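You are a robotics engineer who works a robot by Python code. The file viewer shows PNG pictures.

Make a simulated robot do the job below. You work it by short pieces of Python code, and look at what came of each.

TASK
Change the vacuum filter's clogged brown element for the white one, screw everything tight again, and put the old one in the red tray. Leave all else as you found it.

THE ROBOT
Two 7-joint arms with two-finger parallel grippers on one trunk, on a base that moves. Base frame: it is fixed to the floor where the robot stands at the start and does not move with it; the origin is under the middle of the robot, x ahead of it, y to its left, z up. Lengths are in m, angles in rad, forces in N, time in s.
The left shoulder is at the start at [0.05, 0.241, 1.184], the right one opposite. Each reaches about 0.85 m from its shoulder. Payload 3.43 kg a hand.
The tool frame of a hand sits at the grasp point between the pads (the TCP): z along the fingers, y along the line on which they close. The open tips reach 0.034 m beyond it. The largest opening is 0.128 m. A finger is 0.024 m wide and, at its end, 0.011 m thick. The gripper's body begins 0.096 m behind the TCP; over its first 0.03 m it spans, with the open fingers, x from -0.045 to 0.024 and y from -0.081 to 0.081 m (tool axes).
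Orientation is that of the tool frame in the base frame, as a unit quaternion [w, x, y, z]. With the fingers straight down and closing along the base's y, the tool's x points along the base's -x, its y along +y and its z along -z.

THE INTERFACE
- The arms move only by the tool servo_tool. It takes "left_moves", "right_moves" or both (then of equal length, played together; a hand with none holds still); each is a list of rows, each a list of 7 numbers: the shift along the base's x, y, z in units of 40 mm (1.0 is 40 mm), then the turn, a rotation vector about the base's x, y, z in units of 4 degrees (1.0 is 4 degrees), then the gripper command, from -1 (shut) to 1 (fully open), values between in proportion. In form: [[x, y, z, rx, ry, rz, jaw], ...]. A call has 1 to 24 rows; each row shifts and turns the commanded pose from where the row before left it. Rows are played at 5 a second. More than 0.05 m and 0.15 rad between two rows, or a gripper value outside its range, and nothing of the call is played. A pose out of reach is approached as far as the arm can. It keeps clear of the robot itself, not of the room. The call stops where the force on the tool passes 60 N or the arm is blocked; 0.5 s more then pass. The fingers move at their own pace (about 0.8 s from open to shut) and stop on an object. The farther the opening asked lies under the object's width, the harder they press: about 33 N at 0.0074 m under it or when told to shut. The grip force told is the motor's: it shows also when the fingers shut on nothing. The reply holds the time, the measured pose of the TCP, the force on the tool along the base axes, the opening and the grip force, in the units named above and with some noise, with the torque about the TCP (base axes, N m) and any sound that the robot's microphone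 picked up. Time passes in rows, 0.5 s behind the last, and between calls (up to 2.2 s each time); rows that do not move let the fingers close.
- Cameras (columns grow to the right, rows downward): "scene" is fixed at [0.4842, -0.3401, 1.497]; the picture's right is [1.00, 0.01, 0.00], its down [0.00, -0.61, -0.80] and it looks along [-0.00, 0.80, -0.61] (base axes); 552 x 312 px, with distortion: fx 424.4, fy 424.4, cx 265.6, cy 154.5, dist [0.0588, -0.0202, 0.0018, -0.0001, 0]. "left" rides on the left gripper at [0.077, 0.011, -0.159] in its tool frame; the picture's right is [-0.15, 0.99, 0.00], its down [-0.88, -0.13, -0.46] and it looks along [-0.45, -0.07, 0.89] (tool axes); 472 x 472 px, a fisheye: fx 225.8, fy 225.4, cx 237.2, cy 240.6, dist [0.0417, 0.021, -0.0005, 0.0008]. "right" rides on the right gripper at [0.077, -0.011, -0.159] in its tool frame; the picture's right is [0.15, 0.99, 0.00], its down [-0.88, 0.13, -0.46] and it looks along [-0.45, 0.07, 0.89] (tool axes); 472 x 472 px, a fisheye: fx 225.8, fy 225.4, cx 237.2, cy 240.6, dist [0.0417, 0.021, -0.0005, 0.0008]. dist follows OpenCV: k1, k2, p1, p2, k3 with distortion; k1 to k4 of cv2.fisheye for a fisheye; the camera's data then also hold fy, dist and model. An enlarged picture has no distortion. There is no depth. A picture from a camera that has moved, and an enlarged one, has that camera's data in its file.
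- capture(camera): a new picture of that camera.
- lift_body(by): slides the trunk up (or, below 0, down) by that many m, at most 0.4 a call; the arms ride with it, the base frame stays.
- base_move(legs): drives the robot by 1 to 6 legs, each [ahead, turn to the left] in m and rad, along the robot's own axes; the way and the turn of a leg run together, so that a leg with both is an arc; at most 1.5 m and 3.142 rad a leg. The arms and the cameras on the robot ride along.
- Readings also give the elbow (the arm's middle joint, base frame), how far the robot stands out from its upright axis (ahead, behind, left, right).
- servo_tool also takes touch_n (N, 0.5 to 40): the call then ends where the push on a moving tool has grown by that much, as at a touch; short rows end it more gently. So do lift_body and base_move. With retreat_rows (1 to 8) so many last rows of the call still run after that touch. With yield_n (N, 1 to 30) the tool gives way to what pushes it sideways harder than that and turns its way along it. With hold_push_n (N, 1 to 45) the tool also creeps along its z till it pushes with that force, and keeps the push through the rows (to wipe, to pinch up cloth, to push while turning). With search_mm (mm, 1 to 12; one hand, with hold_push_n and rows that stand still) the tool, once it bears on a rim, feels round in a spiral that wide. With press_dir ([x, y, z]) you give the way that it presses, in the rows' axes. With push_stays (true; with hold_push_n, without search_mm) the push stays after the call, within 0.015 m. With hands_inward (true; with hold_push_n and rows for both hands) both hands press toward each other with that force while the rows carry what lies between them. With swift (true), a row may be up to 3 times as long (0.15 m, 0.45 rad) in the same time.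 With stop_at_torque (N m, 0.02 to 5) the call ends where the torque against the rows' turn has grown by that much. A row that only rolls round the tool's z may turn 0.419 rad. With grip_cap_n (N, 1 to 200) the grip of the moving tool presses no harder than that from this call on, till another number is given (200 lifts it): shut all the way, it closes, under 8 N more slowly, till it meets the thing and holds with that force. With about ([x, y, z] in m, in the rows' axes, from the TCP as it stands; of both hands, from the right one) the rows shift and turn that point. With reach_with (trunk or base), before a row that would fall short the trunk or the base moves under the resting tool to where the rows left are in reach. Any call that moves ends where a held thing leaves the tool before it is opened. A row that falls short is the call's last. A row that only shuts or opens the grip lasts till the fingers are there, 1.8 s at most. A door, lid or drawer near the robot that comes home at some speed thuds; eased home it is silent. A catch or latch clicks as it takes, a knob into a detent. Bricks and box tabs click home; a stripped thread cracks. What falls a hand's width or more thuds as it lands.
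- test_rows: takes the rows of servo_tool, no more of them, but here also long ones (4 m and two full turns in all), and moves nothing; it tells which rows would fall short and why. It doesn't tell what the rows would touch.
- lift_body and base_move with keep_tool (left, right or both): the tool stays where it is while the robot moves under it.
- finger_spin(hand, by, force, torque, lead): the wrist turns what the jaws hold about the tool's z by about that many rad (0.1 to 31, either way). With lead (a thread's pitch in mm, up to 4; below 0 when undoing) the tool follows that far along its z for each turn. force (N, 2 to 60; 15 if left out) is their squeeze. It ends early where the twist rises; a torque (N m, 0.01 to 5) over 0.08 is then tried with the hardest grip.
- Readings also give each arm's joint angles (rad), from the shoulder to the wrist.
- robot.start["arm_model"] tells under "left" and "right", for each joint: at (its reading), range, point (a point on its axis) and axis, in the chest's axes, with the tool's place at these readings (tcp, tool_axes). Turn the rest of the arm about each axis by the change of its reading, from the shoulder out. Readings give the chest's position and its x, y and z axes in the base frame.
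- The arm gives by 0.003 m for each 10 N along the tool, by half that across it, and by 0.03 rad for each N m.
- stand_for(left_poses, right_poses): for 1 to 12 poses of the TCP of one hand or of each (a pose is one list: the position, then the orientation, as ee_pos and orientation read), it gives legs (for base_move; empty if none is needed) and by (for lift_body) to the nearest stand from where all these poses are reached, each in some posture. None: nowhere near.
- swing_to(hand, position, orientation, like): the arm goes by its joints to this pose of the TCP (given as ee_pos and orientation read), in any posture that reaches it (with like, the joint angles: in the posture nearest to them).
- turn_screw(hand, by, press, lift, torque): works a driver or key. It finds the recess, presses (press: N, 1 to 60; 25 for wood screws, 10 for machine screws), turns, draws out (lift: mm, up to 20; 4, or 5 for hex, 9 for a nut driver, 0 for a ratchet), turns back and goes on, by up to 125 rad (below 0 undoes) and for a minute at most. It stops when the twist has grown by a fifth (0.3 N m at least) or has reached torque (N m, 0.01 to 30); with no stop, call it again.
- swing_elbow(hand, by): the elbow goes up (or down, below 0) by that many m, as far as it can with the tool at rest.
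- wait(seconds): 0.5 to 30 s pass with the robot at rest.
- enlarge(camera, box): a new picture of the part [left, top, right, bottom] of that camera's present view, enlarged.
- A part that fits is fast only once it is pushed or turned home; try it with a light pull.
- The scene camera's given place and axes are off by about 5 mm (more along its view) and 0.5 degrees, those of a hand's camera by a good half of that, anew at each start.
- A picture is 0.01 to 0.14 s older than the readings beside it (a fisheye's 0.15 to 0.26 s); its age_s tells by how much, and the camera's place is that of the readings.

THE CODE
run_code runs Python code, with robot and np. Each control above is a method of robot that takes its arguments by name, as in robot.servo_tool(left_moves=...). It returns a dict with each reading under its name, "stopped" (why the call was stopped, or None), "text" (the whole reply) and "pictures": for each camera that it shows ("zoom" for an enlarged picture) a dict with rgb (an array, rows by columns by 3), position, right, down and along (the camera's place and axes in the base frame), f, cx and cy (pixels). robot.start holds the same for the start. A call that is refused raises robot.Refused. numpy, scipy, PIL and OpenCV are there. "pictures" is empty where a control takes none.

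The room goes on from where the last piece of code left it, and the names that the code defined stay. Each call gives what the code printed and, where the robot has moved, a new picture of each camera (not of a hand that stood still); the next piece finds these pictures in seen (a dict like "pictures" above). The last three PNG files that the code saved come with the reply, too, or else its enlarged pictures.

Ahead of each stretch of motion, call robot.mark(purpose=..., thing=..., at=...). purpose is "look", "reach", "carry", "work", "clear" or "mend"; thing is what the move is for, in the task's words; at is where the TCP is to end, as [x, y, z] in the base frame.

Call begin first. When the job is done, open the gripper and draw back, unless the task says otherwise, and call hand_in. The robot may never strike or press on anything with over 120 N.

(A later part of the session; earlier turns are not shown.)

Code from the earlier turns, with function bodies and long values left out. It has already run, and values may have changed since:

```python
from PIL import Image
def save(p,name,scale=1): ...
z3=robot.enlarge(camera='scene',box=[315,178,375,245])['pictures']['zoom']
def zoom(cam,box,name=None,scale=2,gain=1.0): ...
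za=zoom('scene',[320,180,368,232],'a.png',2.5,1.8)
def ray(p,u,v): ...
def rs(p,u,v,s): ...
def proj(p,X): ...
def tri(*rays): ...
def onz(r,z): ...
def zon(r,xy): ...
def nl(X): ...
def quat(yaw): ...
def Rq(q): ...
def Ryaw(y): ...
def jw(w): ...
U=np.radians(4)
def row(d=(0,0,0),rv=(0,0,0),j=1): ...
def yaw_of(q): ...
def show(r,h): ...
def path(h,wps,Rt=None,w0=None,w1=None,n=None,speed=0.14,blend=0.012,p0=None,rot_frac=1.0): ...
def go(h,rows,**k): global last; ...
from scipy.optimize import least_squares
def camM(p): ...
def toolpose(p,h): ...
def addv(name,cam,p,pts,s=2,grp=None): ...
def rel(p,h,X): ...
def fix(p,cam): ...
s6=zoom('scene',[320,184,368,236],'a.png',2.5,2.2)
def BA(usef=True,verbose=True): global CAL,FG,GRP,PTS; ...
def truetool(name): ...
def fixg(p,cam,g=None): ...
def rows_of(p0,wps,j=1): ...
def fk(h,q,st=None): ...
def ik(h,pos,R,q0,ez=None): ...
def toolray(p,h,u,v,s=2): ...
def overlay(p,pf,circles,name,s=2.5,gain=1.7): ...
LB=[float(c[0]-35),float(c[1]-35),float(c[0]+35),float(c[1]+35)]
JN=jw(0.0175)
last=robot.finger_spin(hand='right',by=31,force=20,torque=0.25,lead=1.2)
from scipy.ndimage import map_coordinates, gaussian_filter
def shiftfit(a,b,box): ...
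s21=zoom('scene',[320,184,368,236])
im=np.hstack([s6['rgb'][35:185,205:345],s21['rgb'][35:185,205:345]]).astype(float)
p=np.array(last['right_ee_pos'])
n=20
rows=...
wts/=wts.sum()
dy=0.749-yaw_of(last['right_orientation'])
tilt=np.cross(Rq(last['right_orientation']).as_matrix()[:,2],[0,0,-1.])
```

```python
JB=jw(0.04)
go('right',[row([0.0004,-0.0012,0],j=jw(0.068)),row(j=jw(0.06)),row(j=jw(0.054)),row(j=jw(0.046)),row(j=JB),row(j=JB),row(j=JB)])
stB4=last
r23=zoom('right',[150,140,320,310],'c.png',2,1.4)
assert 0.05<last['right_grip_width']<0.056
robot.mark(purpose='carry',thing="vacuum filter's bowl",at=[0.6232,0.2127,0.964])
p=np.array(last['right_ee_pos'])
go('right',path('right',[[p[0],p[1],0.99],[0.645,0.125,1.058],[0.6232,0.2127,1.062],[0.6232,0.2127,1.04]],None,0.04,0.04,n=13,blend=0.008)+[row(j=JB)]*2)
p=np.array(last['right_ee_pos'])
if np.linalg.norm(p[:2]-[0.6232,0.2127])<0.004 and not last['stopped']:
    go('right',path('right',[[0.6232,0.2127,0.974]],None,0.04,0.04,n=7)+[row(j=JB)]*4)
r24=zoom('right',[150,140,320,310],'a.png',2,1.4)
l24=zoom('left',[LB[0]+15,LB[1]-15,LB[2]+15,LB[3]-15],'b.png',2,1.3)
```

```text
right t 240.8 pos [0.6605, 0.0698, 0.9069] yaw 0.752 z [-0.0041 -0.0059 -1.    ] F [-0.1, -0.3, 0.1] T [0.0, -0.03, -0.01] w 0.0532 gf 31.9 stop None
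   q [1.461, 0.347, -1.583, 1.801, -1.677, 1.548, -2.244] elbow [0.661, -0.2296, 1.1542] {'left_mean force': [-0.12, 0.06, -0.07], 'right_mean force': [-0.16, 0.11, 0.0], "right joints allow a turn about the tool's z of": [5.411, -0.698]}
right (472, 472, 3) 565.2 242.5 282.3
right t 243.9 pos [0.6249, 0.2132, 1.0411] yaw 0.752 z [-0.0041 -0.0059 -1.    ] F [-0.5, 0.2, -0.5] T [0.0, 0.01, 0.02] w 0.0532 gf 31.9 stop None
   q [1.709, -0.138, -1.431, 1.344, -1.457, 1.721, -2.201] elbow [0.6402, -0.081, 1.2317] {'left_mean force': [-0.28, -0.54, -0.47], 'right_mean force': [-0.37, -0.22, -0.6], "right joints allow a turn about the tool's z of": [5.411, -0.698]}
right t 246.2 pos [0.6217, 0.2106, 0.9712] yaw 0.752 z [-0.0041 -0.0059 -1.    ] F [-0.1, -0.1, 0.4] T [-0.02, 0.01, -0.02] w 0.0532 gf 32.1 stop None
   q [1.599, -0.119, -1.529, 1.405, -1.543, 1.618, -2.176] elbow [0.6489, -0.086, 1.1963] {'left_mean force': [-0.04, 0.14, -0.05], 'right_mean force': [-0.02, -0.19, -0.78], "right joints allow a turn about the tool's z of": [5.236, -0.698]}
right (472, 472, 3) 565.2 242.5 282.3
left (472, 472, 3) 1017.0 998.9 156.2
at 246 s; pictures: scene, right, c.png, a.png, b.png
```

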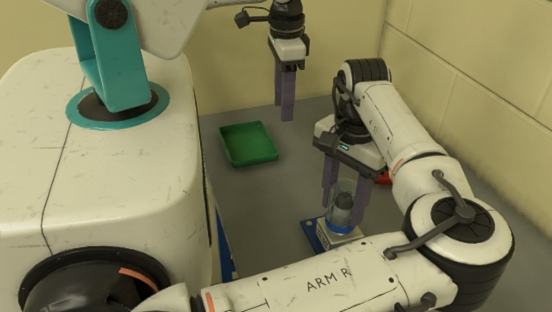

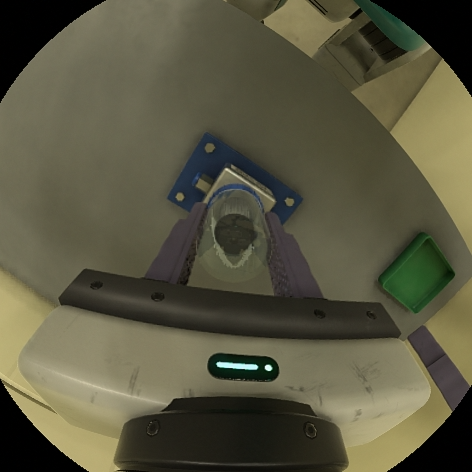

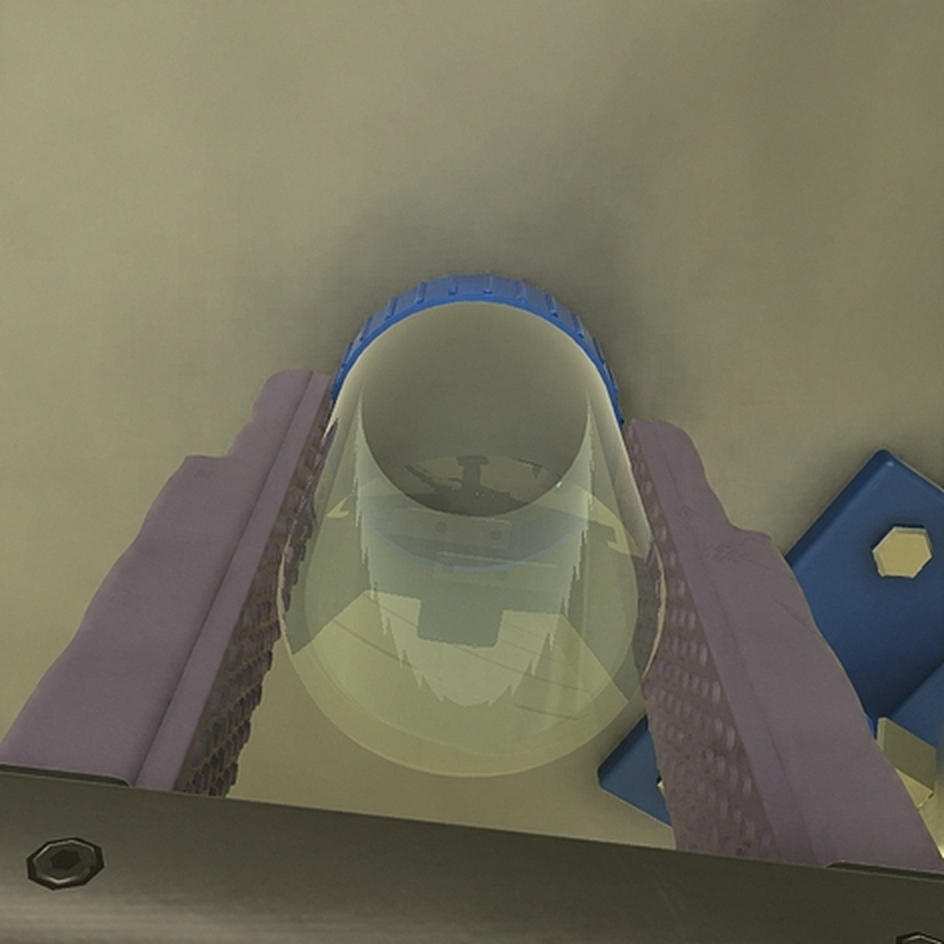

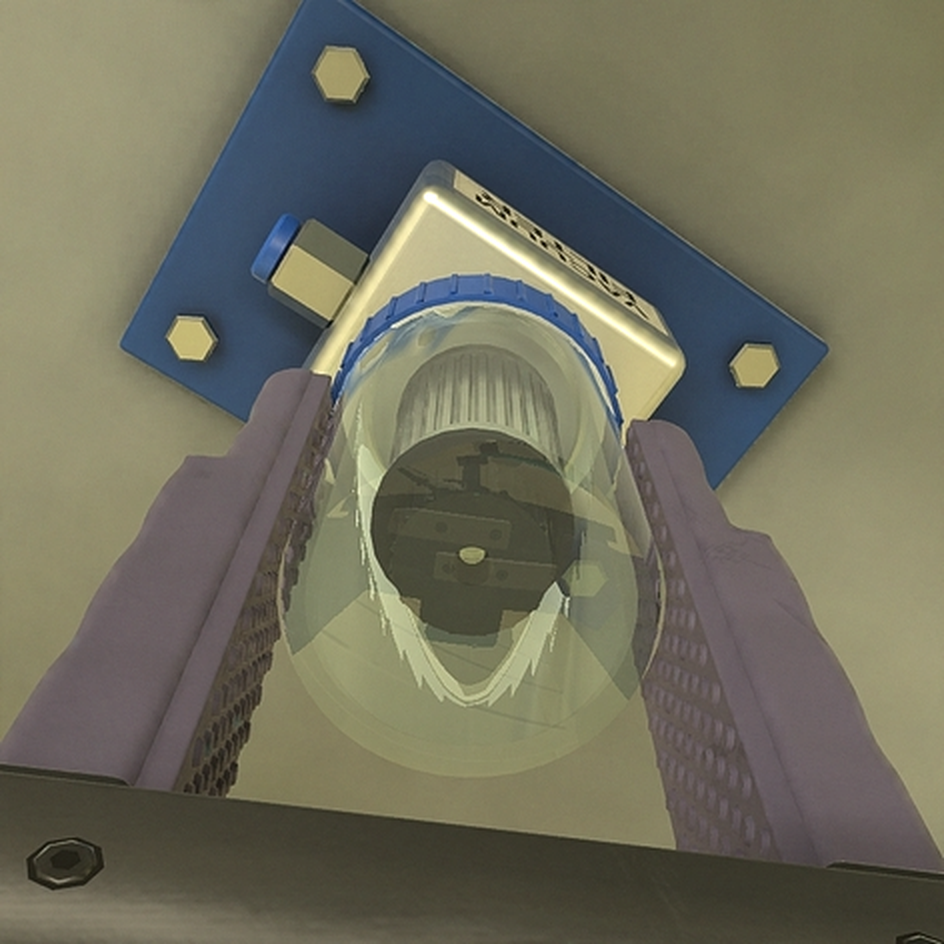

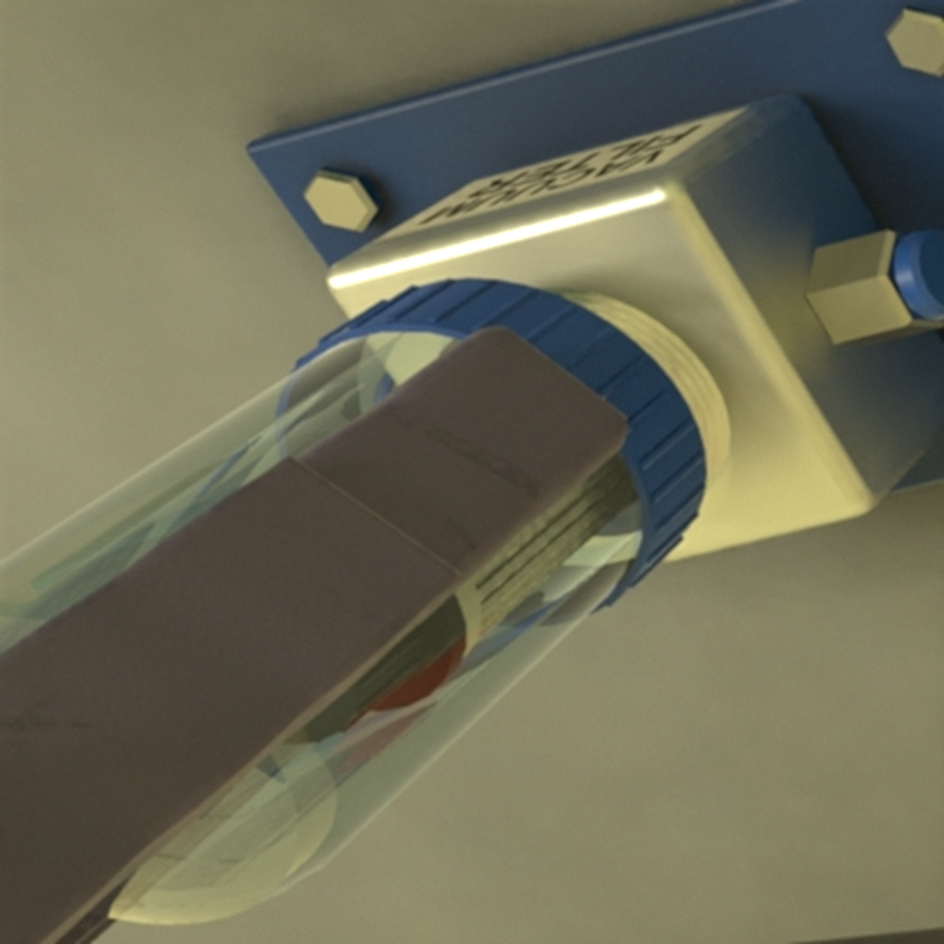

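```python
addv('r24','right',r24,dict(B=(342,73.5),C=(191.5,339),A=(755,365.5),T=(472,554.5)),2,'r24')
BA(verbose=False)
ax=PTS['T'][:2]
t4,R4=truetool('r4f'); b4=R4.T@(np.r_[ax,0.901]-t4)
t,Rt=truetool('r24'); b=t+Rt@(b4+[0.0009,0,0])
d=ax-b[:2]; print(b4,t,Rt[:,2],b,d)
assert np.linalg.norm(d)<0.005
go('right',[row([d[0]*.6,d[1]*.6,0],j=JB),row([d[0]*.4,d[1]*.4,-0.001],j=JB)]+[row([0,0,-0.0015],j=JB)]*9,touch_n=4)
r25=zoom('right',[150,140,320,310],'a.png',2,1.4)
l25=zoom('left',[LB[0]+15,LB[1]-15,LB[2]+15,LB[3]-15],'b.png',2,1.3)
s25=zoom('scene',[315,178,375,245],'c.png',2.5,1.7)
```

```text
[-6.36520259e-04 -6.63932508e-06  5.57297133e-02] [0.62123554 0.21001377 0.97287965] [-0.00435971 -0.00415478 -0.99995813] [0.620805   0.2095971  0.91715384] [0.00258153 0.00307228]
right t 248.3 pos [0.6245, 0.213, 0.9651] yaw 0.752 z [-0.0078 -0.0074 -0.9999] F [-0.8, -3.3, -0.1] T [0.01, -0.12, 0.02] w 0.0531 gf 31.4 stop stopped in row 8 (right hand): the force on the tool changed by as much as was asked; the commanded pose now lies on the row's line, as far along as the tool got
   q [1.588, -0.131, -1.541, 1.381, -1.552, 1.609, -2.19] elbow [0.6448, -0.0807, 1.1923] {"right joints allow a turn about the tool's z of": [5.236, -0.698], 'stopped in row 8 (right hand)': "the force on the tool changed by as much as was asked; the commanded pose now lies on the row's line, as far along as the tool got"}
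right (472, 472, 3) 565.2 242.5 282.3
left (472, 472, 3) 1017.0 998.9 156.2
scene (315, 552, 3) 2000.7 -96.8 -110.2
at 248 s; pictures: scene, right, a.png, b.png, c.png
```

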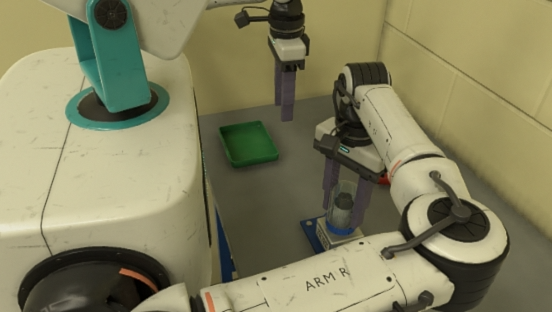

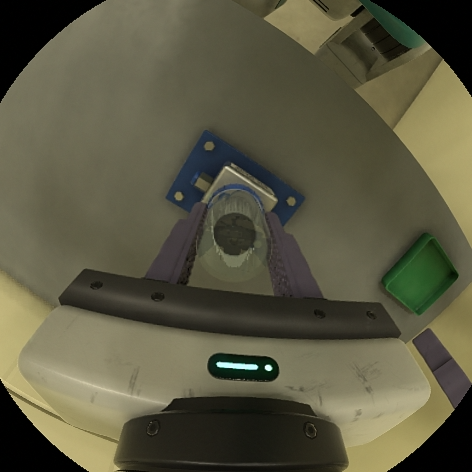

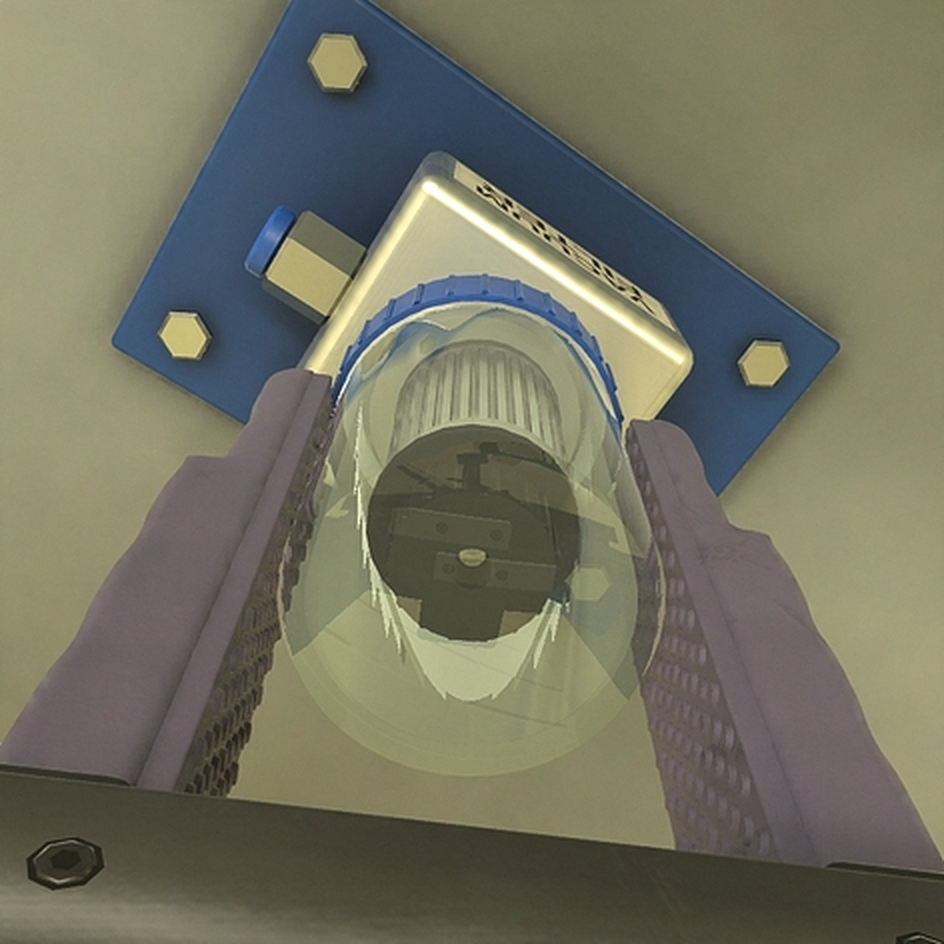

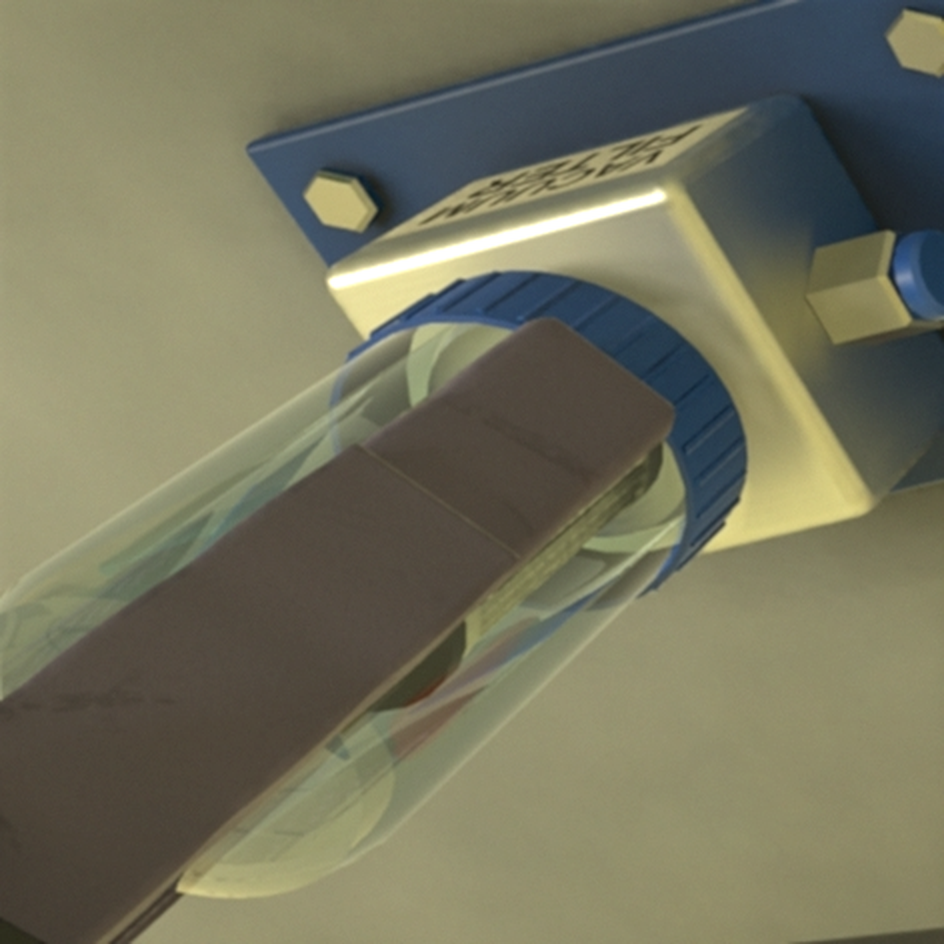

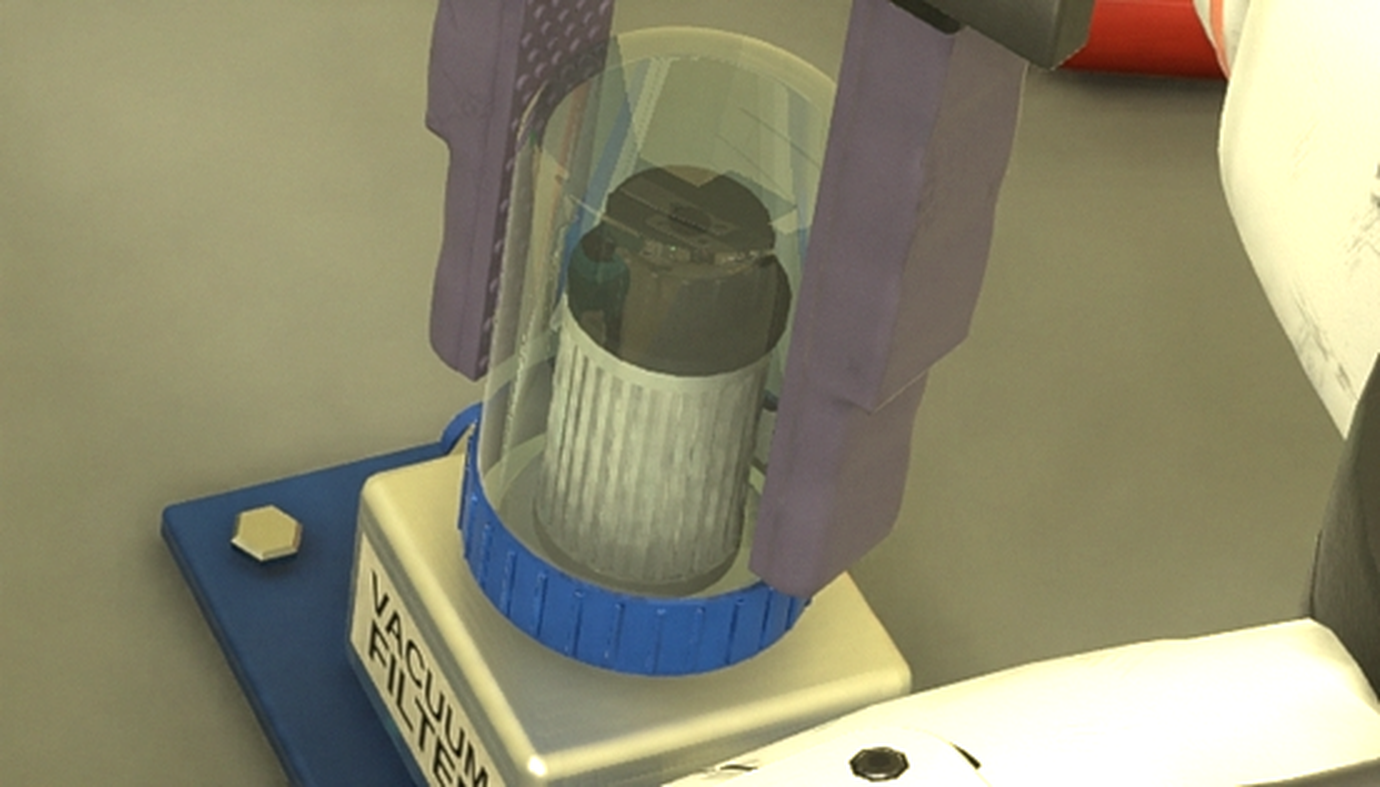

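```python
robot.mark(purpose='work',thing="vacuum filter's bowl",at=[0.6235,0.2127,0.958])
go('right',[row([-0.0005,-0.0007,-0.0015],j=JB)])
last=robot.finger_spin(hand='right',by=26,force=25,torque=0.7,lead=2.0)
show(last,'right'); print(last['text'][-200:])
r26=zoom('right',[150,140,320,310],'a.png',2,1.4)
l26=zoom('left',[LB[0]+15,LB[1]-15,LB[2]+15,LB[3]-15],'b.png',2,1.3)
s26=zoom('scene',[315,178,375,245])
im=np.hstack([z3['rgb'][:,140:400],s26['rgb'][:,140:400]]).astype(float)
Image.fromarray(np.clip(im*1.7,0,255).astype(np.uint8)).resize((1560,945),Image.LANCZOS).save('c.png')
```

```text
right t 248.6 pos [0.6244, 0.213, 0.9651] yaw 0.752 z [-0.006  -0.0067 -1.    ] F [2.3, -1.7, 2.5] T [-0.25, 0.44, 0.03] w 0.0531 gf 31.1 stop None
   q [1.588, -0.129, -1.541, 1.384, -1.552, 1.609, -2.187] elbow [0.6452, -0.0867, 1.1922] {"right joints allow a turn about the tool's z of": [5.236, -0.698]}
right t 298.1 pos [0.6228, 0.2138, 0.9601] yaw -1.531 z [-0.0017  0.0127 -0.9999] F [-0.1, -0.8, 0.9] T [-0.01, -0.03, -0.01] w 0.0684 gf 0.1 stop the twist at the wrist rose to the torque asked for
   q [1.627, -0.112, -1.599, 1.412, -1.513, 1.534, 0.108] elbow [0.6482, -0.0908, 1.2038] {'left_mean force': [0.05, 0.06, 0.14], 'right_mean force': [-0.13, 0.57, 0.13], 'fingers rolled': 18.832, 'strokes': 9}
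on: [0.2617, 0.0257, 1.1871]
chest axes: [[0.9815, 0.1914, 0.0], [-0.1914, 0.9815, 0.0], [0.0, 0.0, 1.0]]
fingers rolled: 18.832
strokes: 9
stopped: the twist at the wrist rose to the torque asked for
right (472, 472, 3) 565.2 242.5 282.3
left (472, 472, 3) 1017.0 998.9 156.2
scene (315, 552, 3) 2000.7 -96.8 -110.2
at 298 s; pictures: scene, right, a.png, b.png, c.png
```

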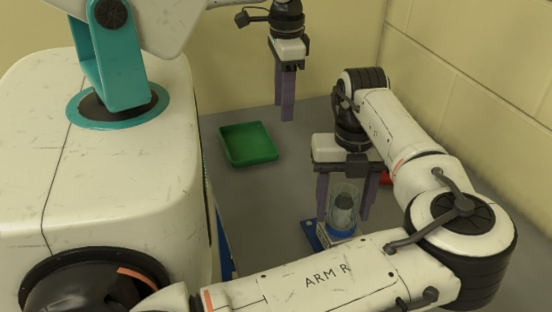

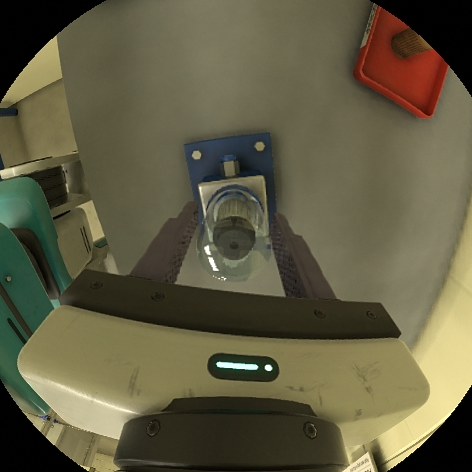

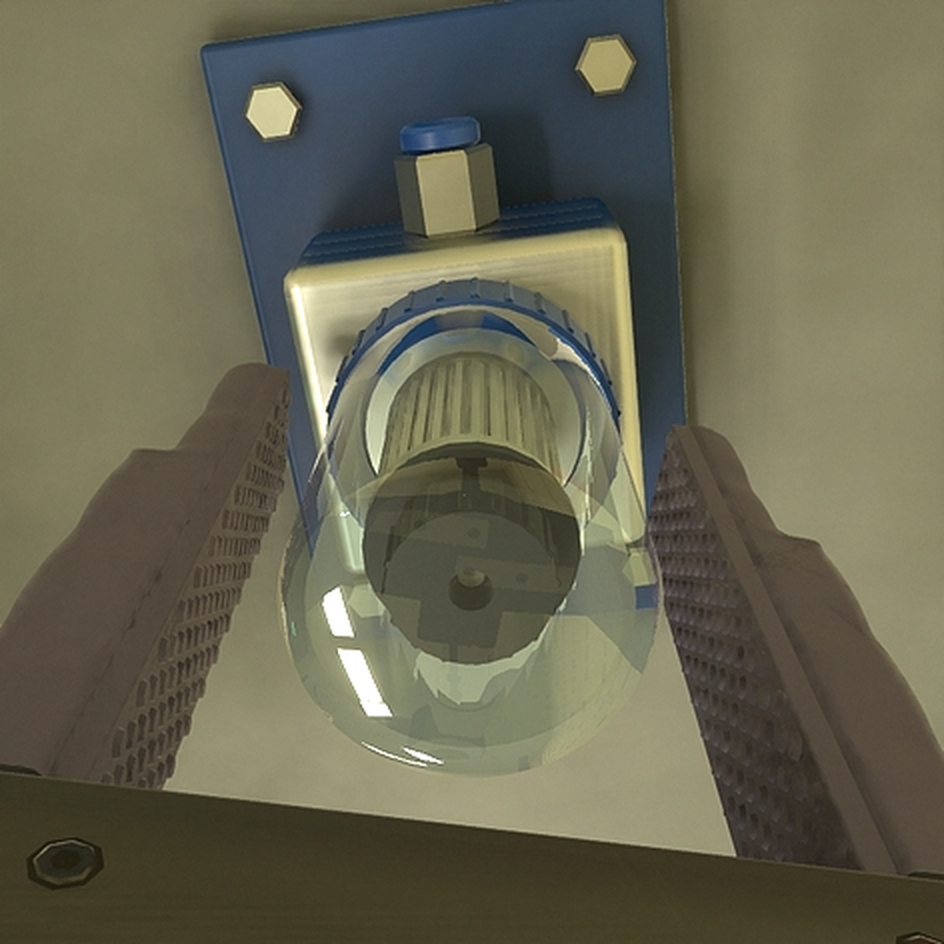

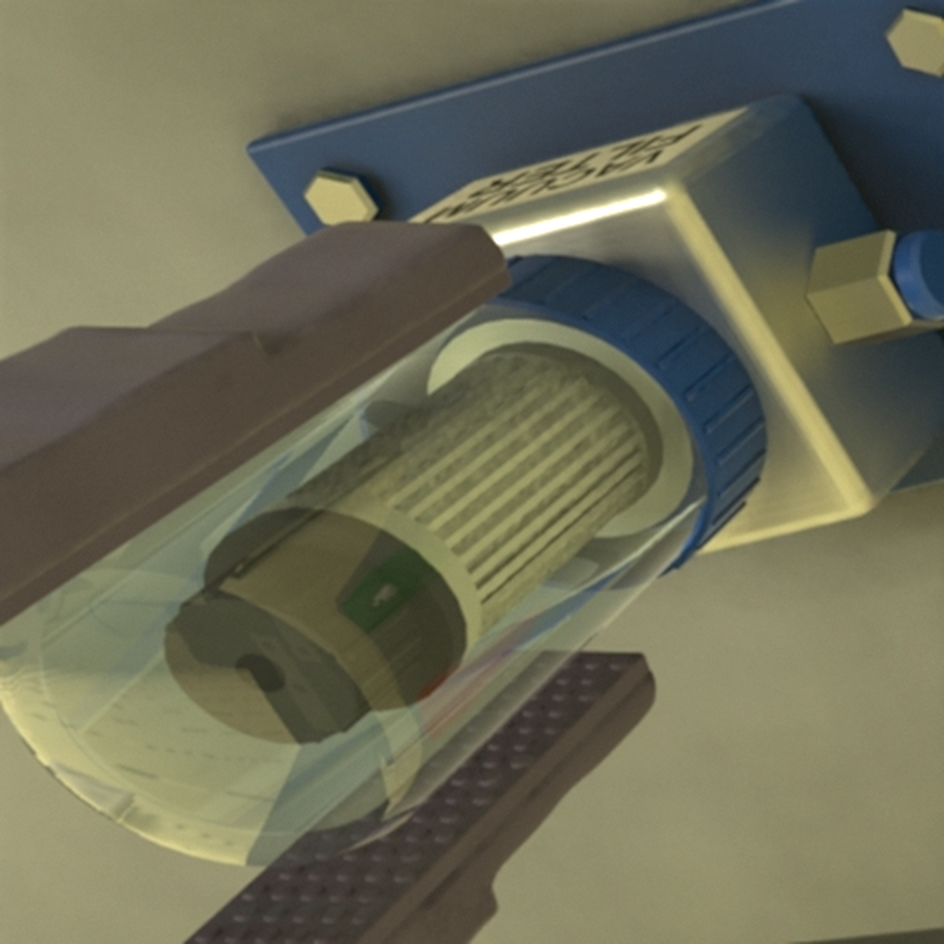

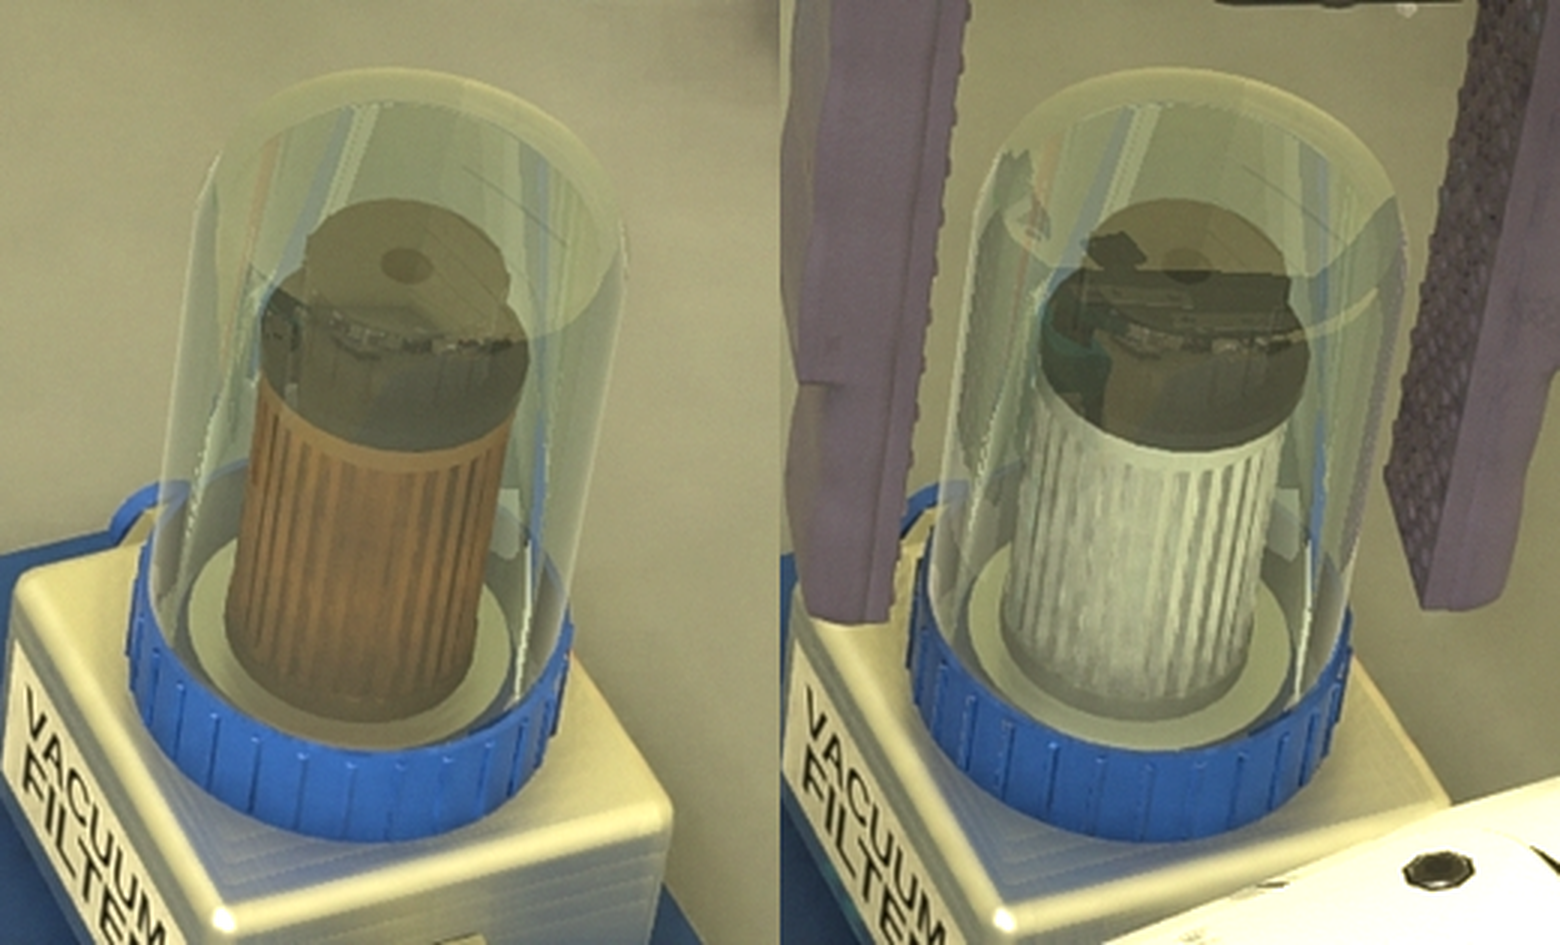

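```python
print('collar bottom',shiftfit(z3,s26,[235,272,295,288]))
print('collar top',shiftfit(z3,s26,[245,243,290,253]))
print('top edge',shiftfit(z3,s26,[245,17,300,31]))
print('bolt',shiftfit(z3,s26,[88,198,126,230]))
s27=zoom('scene',[320,180,368,232])
print('top edge',shiftfit(za,s27,[245,10,315,28]))
print('collar top',shiftfit(za,s27,[200,288,250,312]))
print('bolt',shiftfit(za,s27,[40,243,90,283]))
```

```text
collar bottom (array([ 0.317, -0.013,  0.996,  8.058]), 1.76)
collar top (array([ 2.9271e+01, -4.2140e+00,  3.9000e-02,  6.1432e+01]), 3.74)
top edge (array([ 0.102,  0.273,  0.494, 48.768]), 1.6)
bolt (array([ 0.142, -0.149,  1.044,  5.289]), 4.41)
scene (315, 552, 3) 2572.7 -197.6 -153.7
top edge (array([ 0.295,  0.307,  0.481, 50.056]), 1.68)
collar top (array([34.302, -2.699,  0.193, 50.733]), 5.09)
bolt (array([ 0.223, -0.172,  1.058,  4.812]), 4.95)
at 298 s; pictures: 157_zoom.png
```

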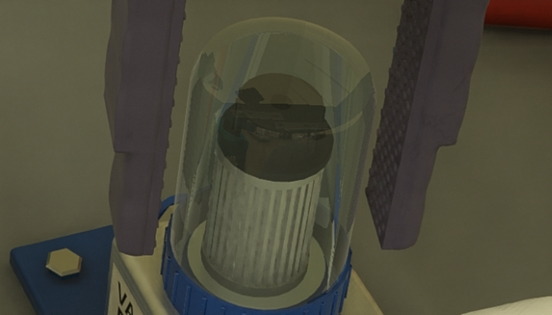

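```python
robot.mark(purpose='clear',thing="vacuum filter's bowl",at=[0.65,0.10,1.11])
p=np.array(last['right_ee_pos'])
go('right',path('right',[[p[0],p[1],1.06],[0.65,0.10,1.11]],None,0.075,0.128,n=9,blend=0.01))
zz1=zoom('scene',[290,175,400,285],'a.png',2,1.6)
zz2=zoom('scene',[355,125,440,195],'b.png',2,1.6)
zz3=zoom('left',[LB[0],LB[1]-30,LB[2]+30,LB[3]],'c.png',2,1.3)
```

```text
right t 300.3 pos [0.6497, 0.0974, 1.1101] yaw -1.531 z [ 0.004   0.0128 -0.9999] F [0.2, 0.3, -0.1] T [0.03, 0.01, 0.01] w 0.128 gf 0.0 stop None
   q [1.885, 0.237, -1.424, 1.639, -1.25, 1.749, 0.038] elbow [0.6544, -0.1954, 1.2856] {"right joints allow a turn about the tool's z of": [3.665, -2.967]}
scene (315, 552, 3) 1221.7 48.7 -58.6
scene (315, 552, 3) 1913.6 -314.7 132.6
left (472, 472, 3) 693.4 776.3 178.0
at 300 s; pictures: scene, right, a.png, b.png, c.png
```

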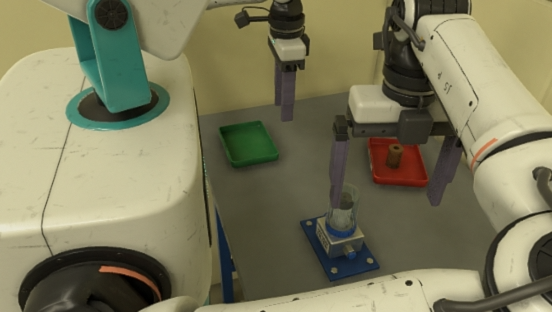

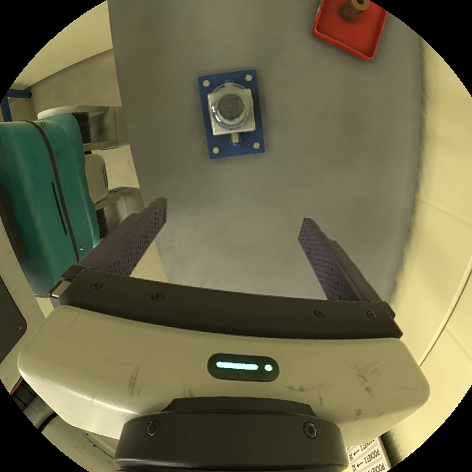

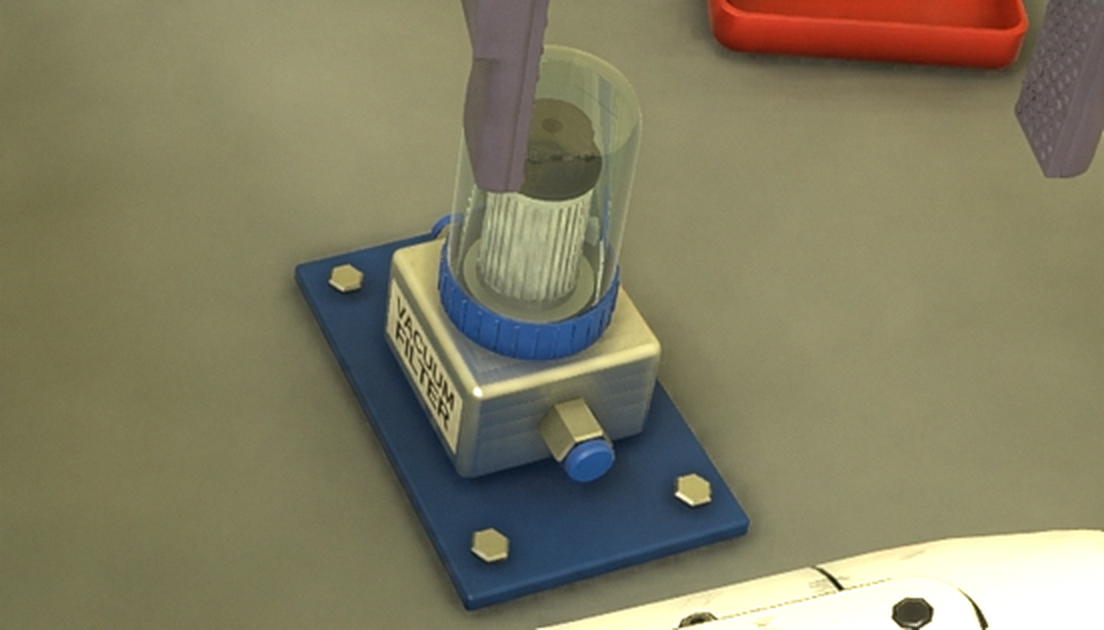

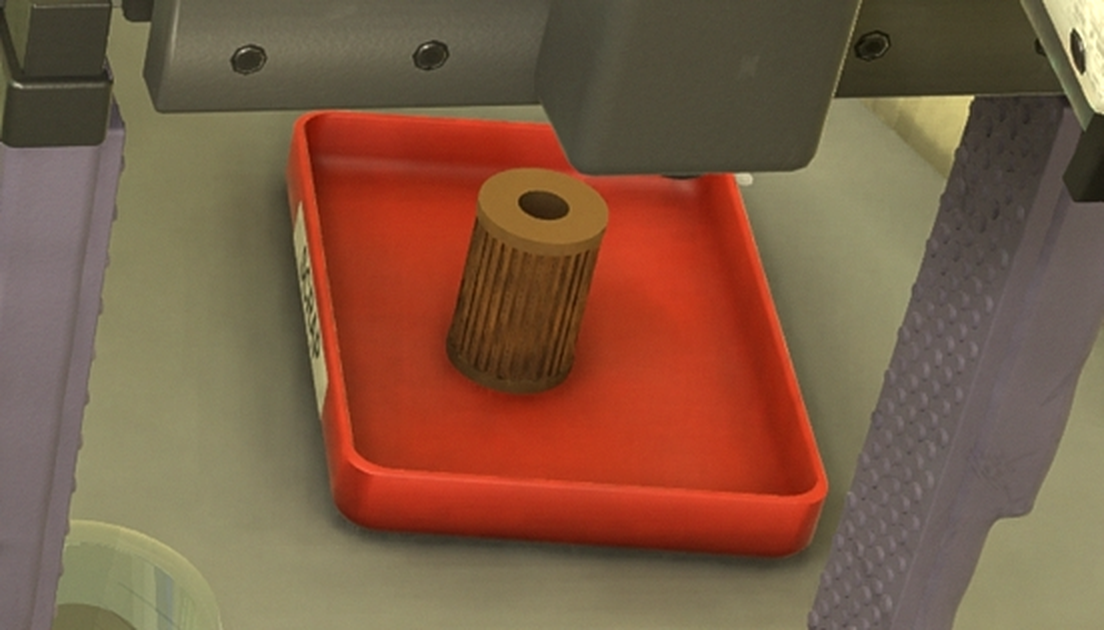

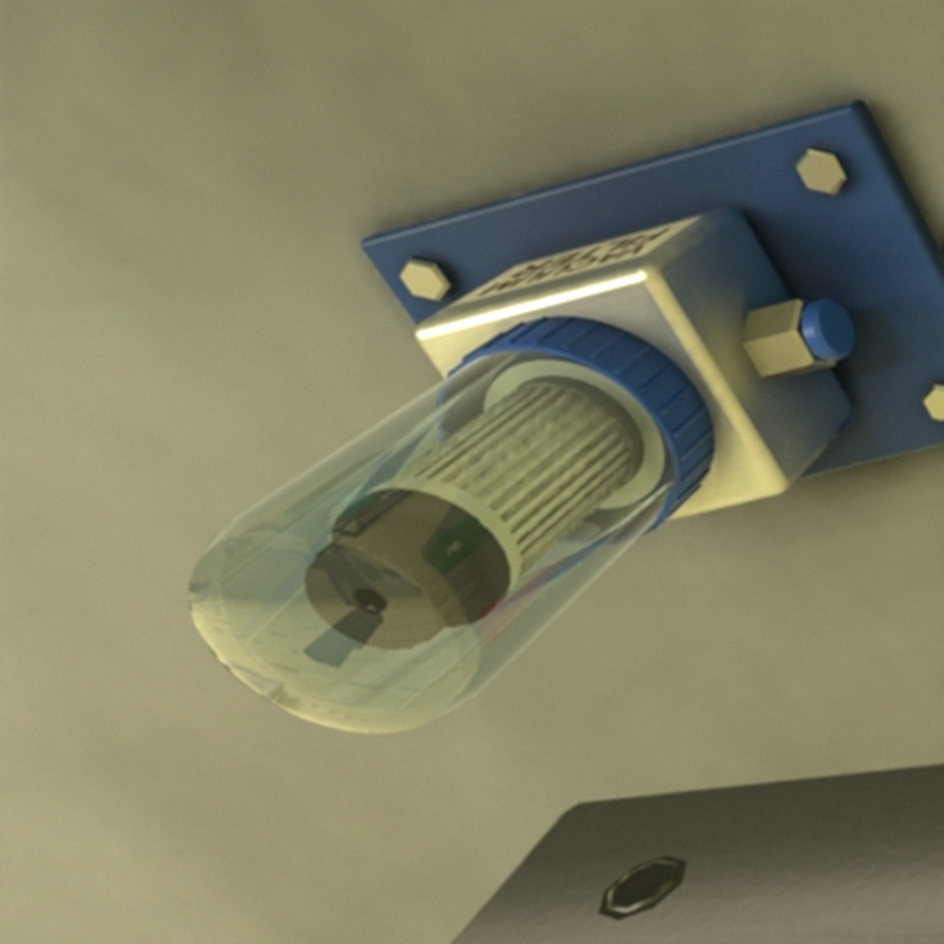

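Request:
hand_in()

```text
Handed in.
```

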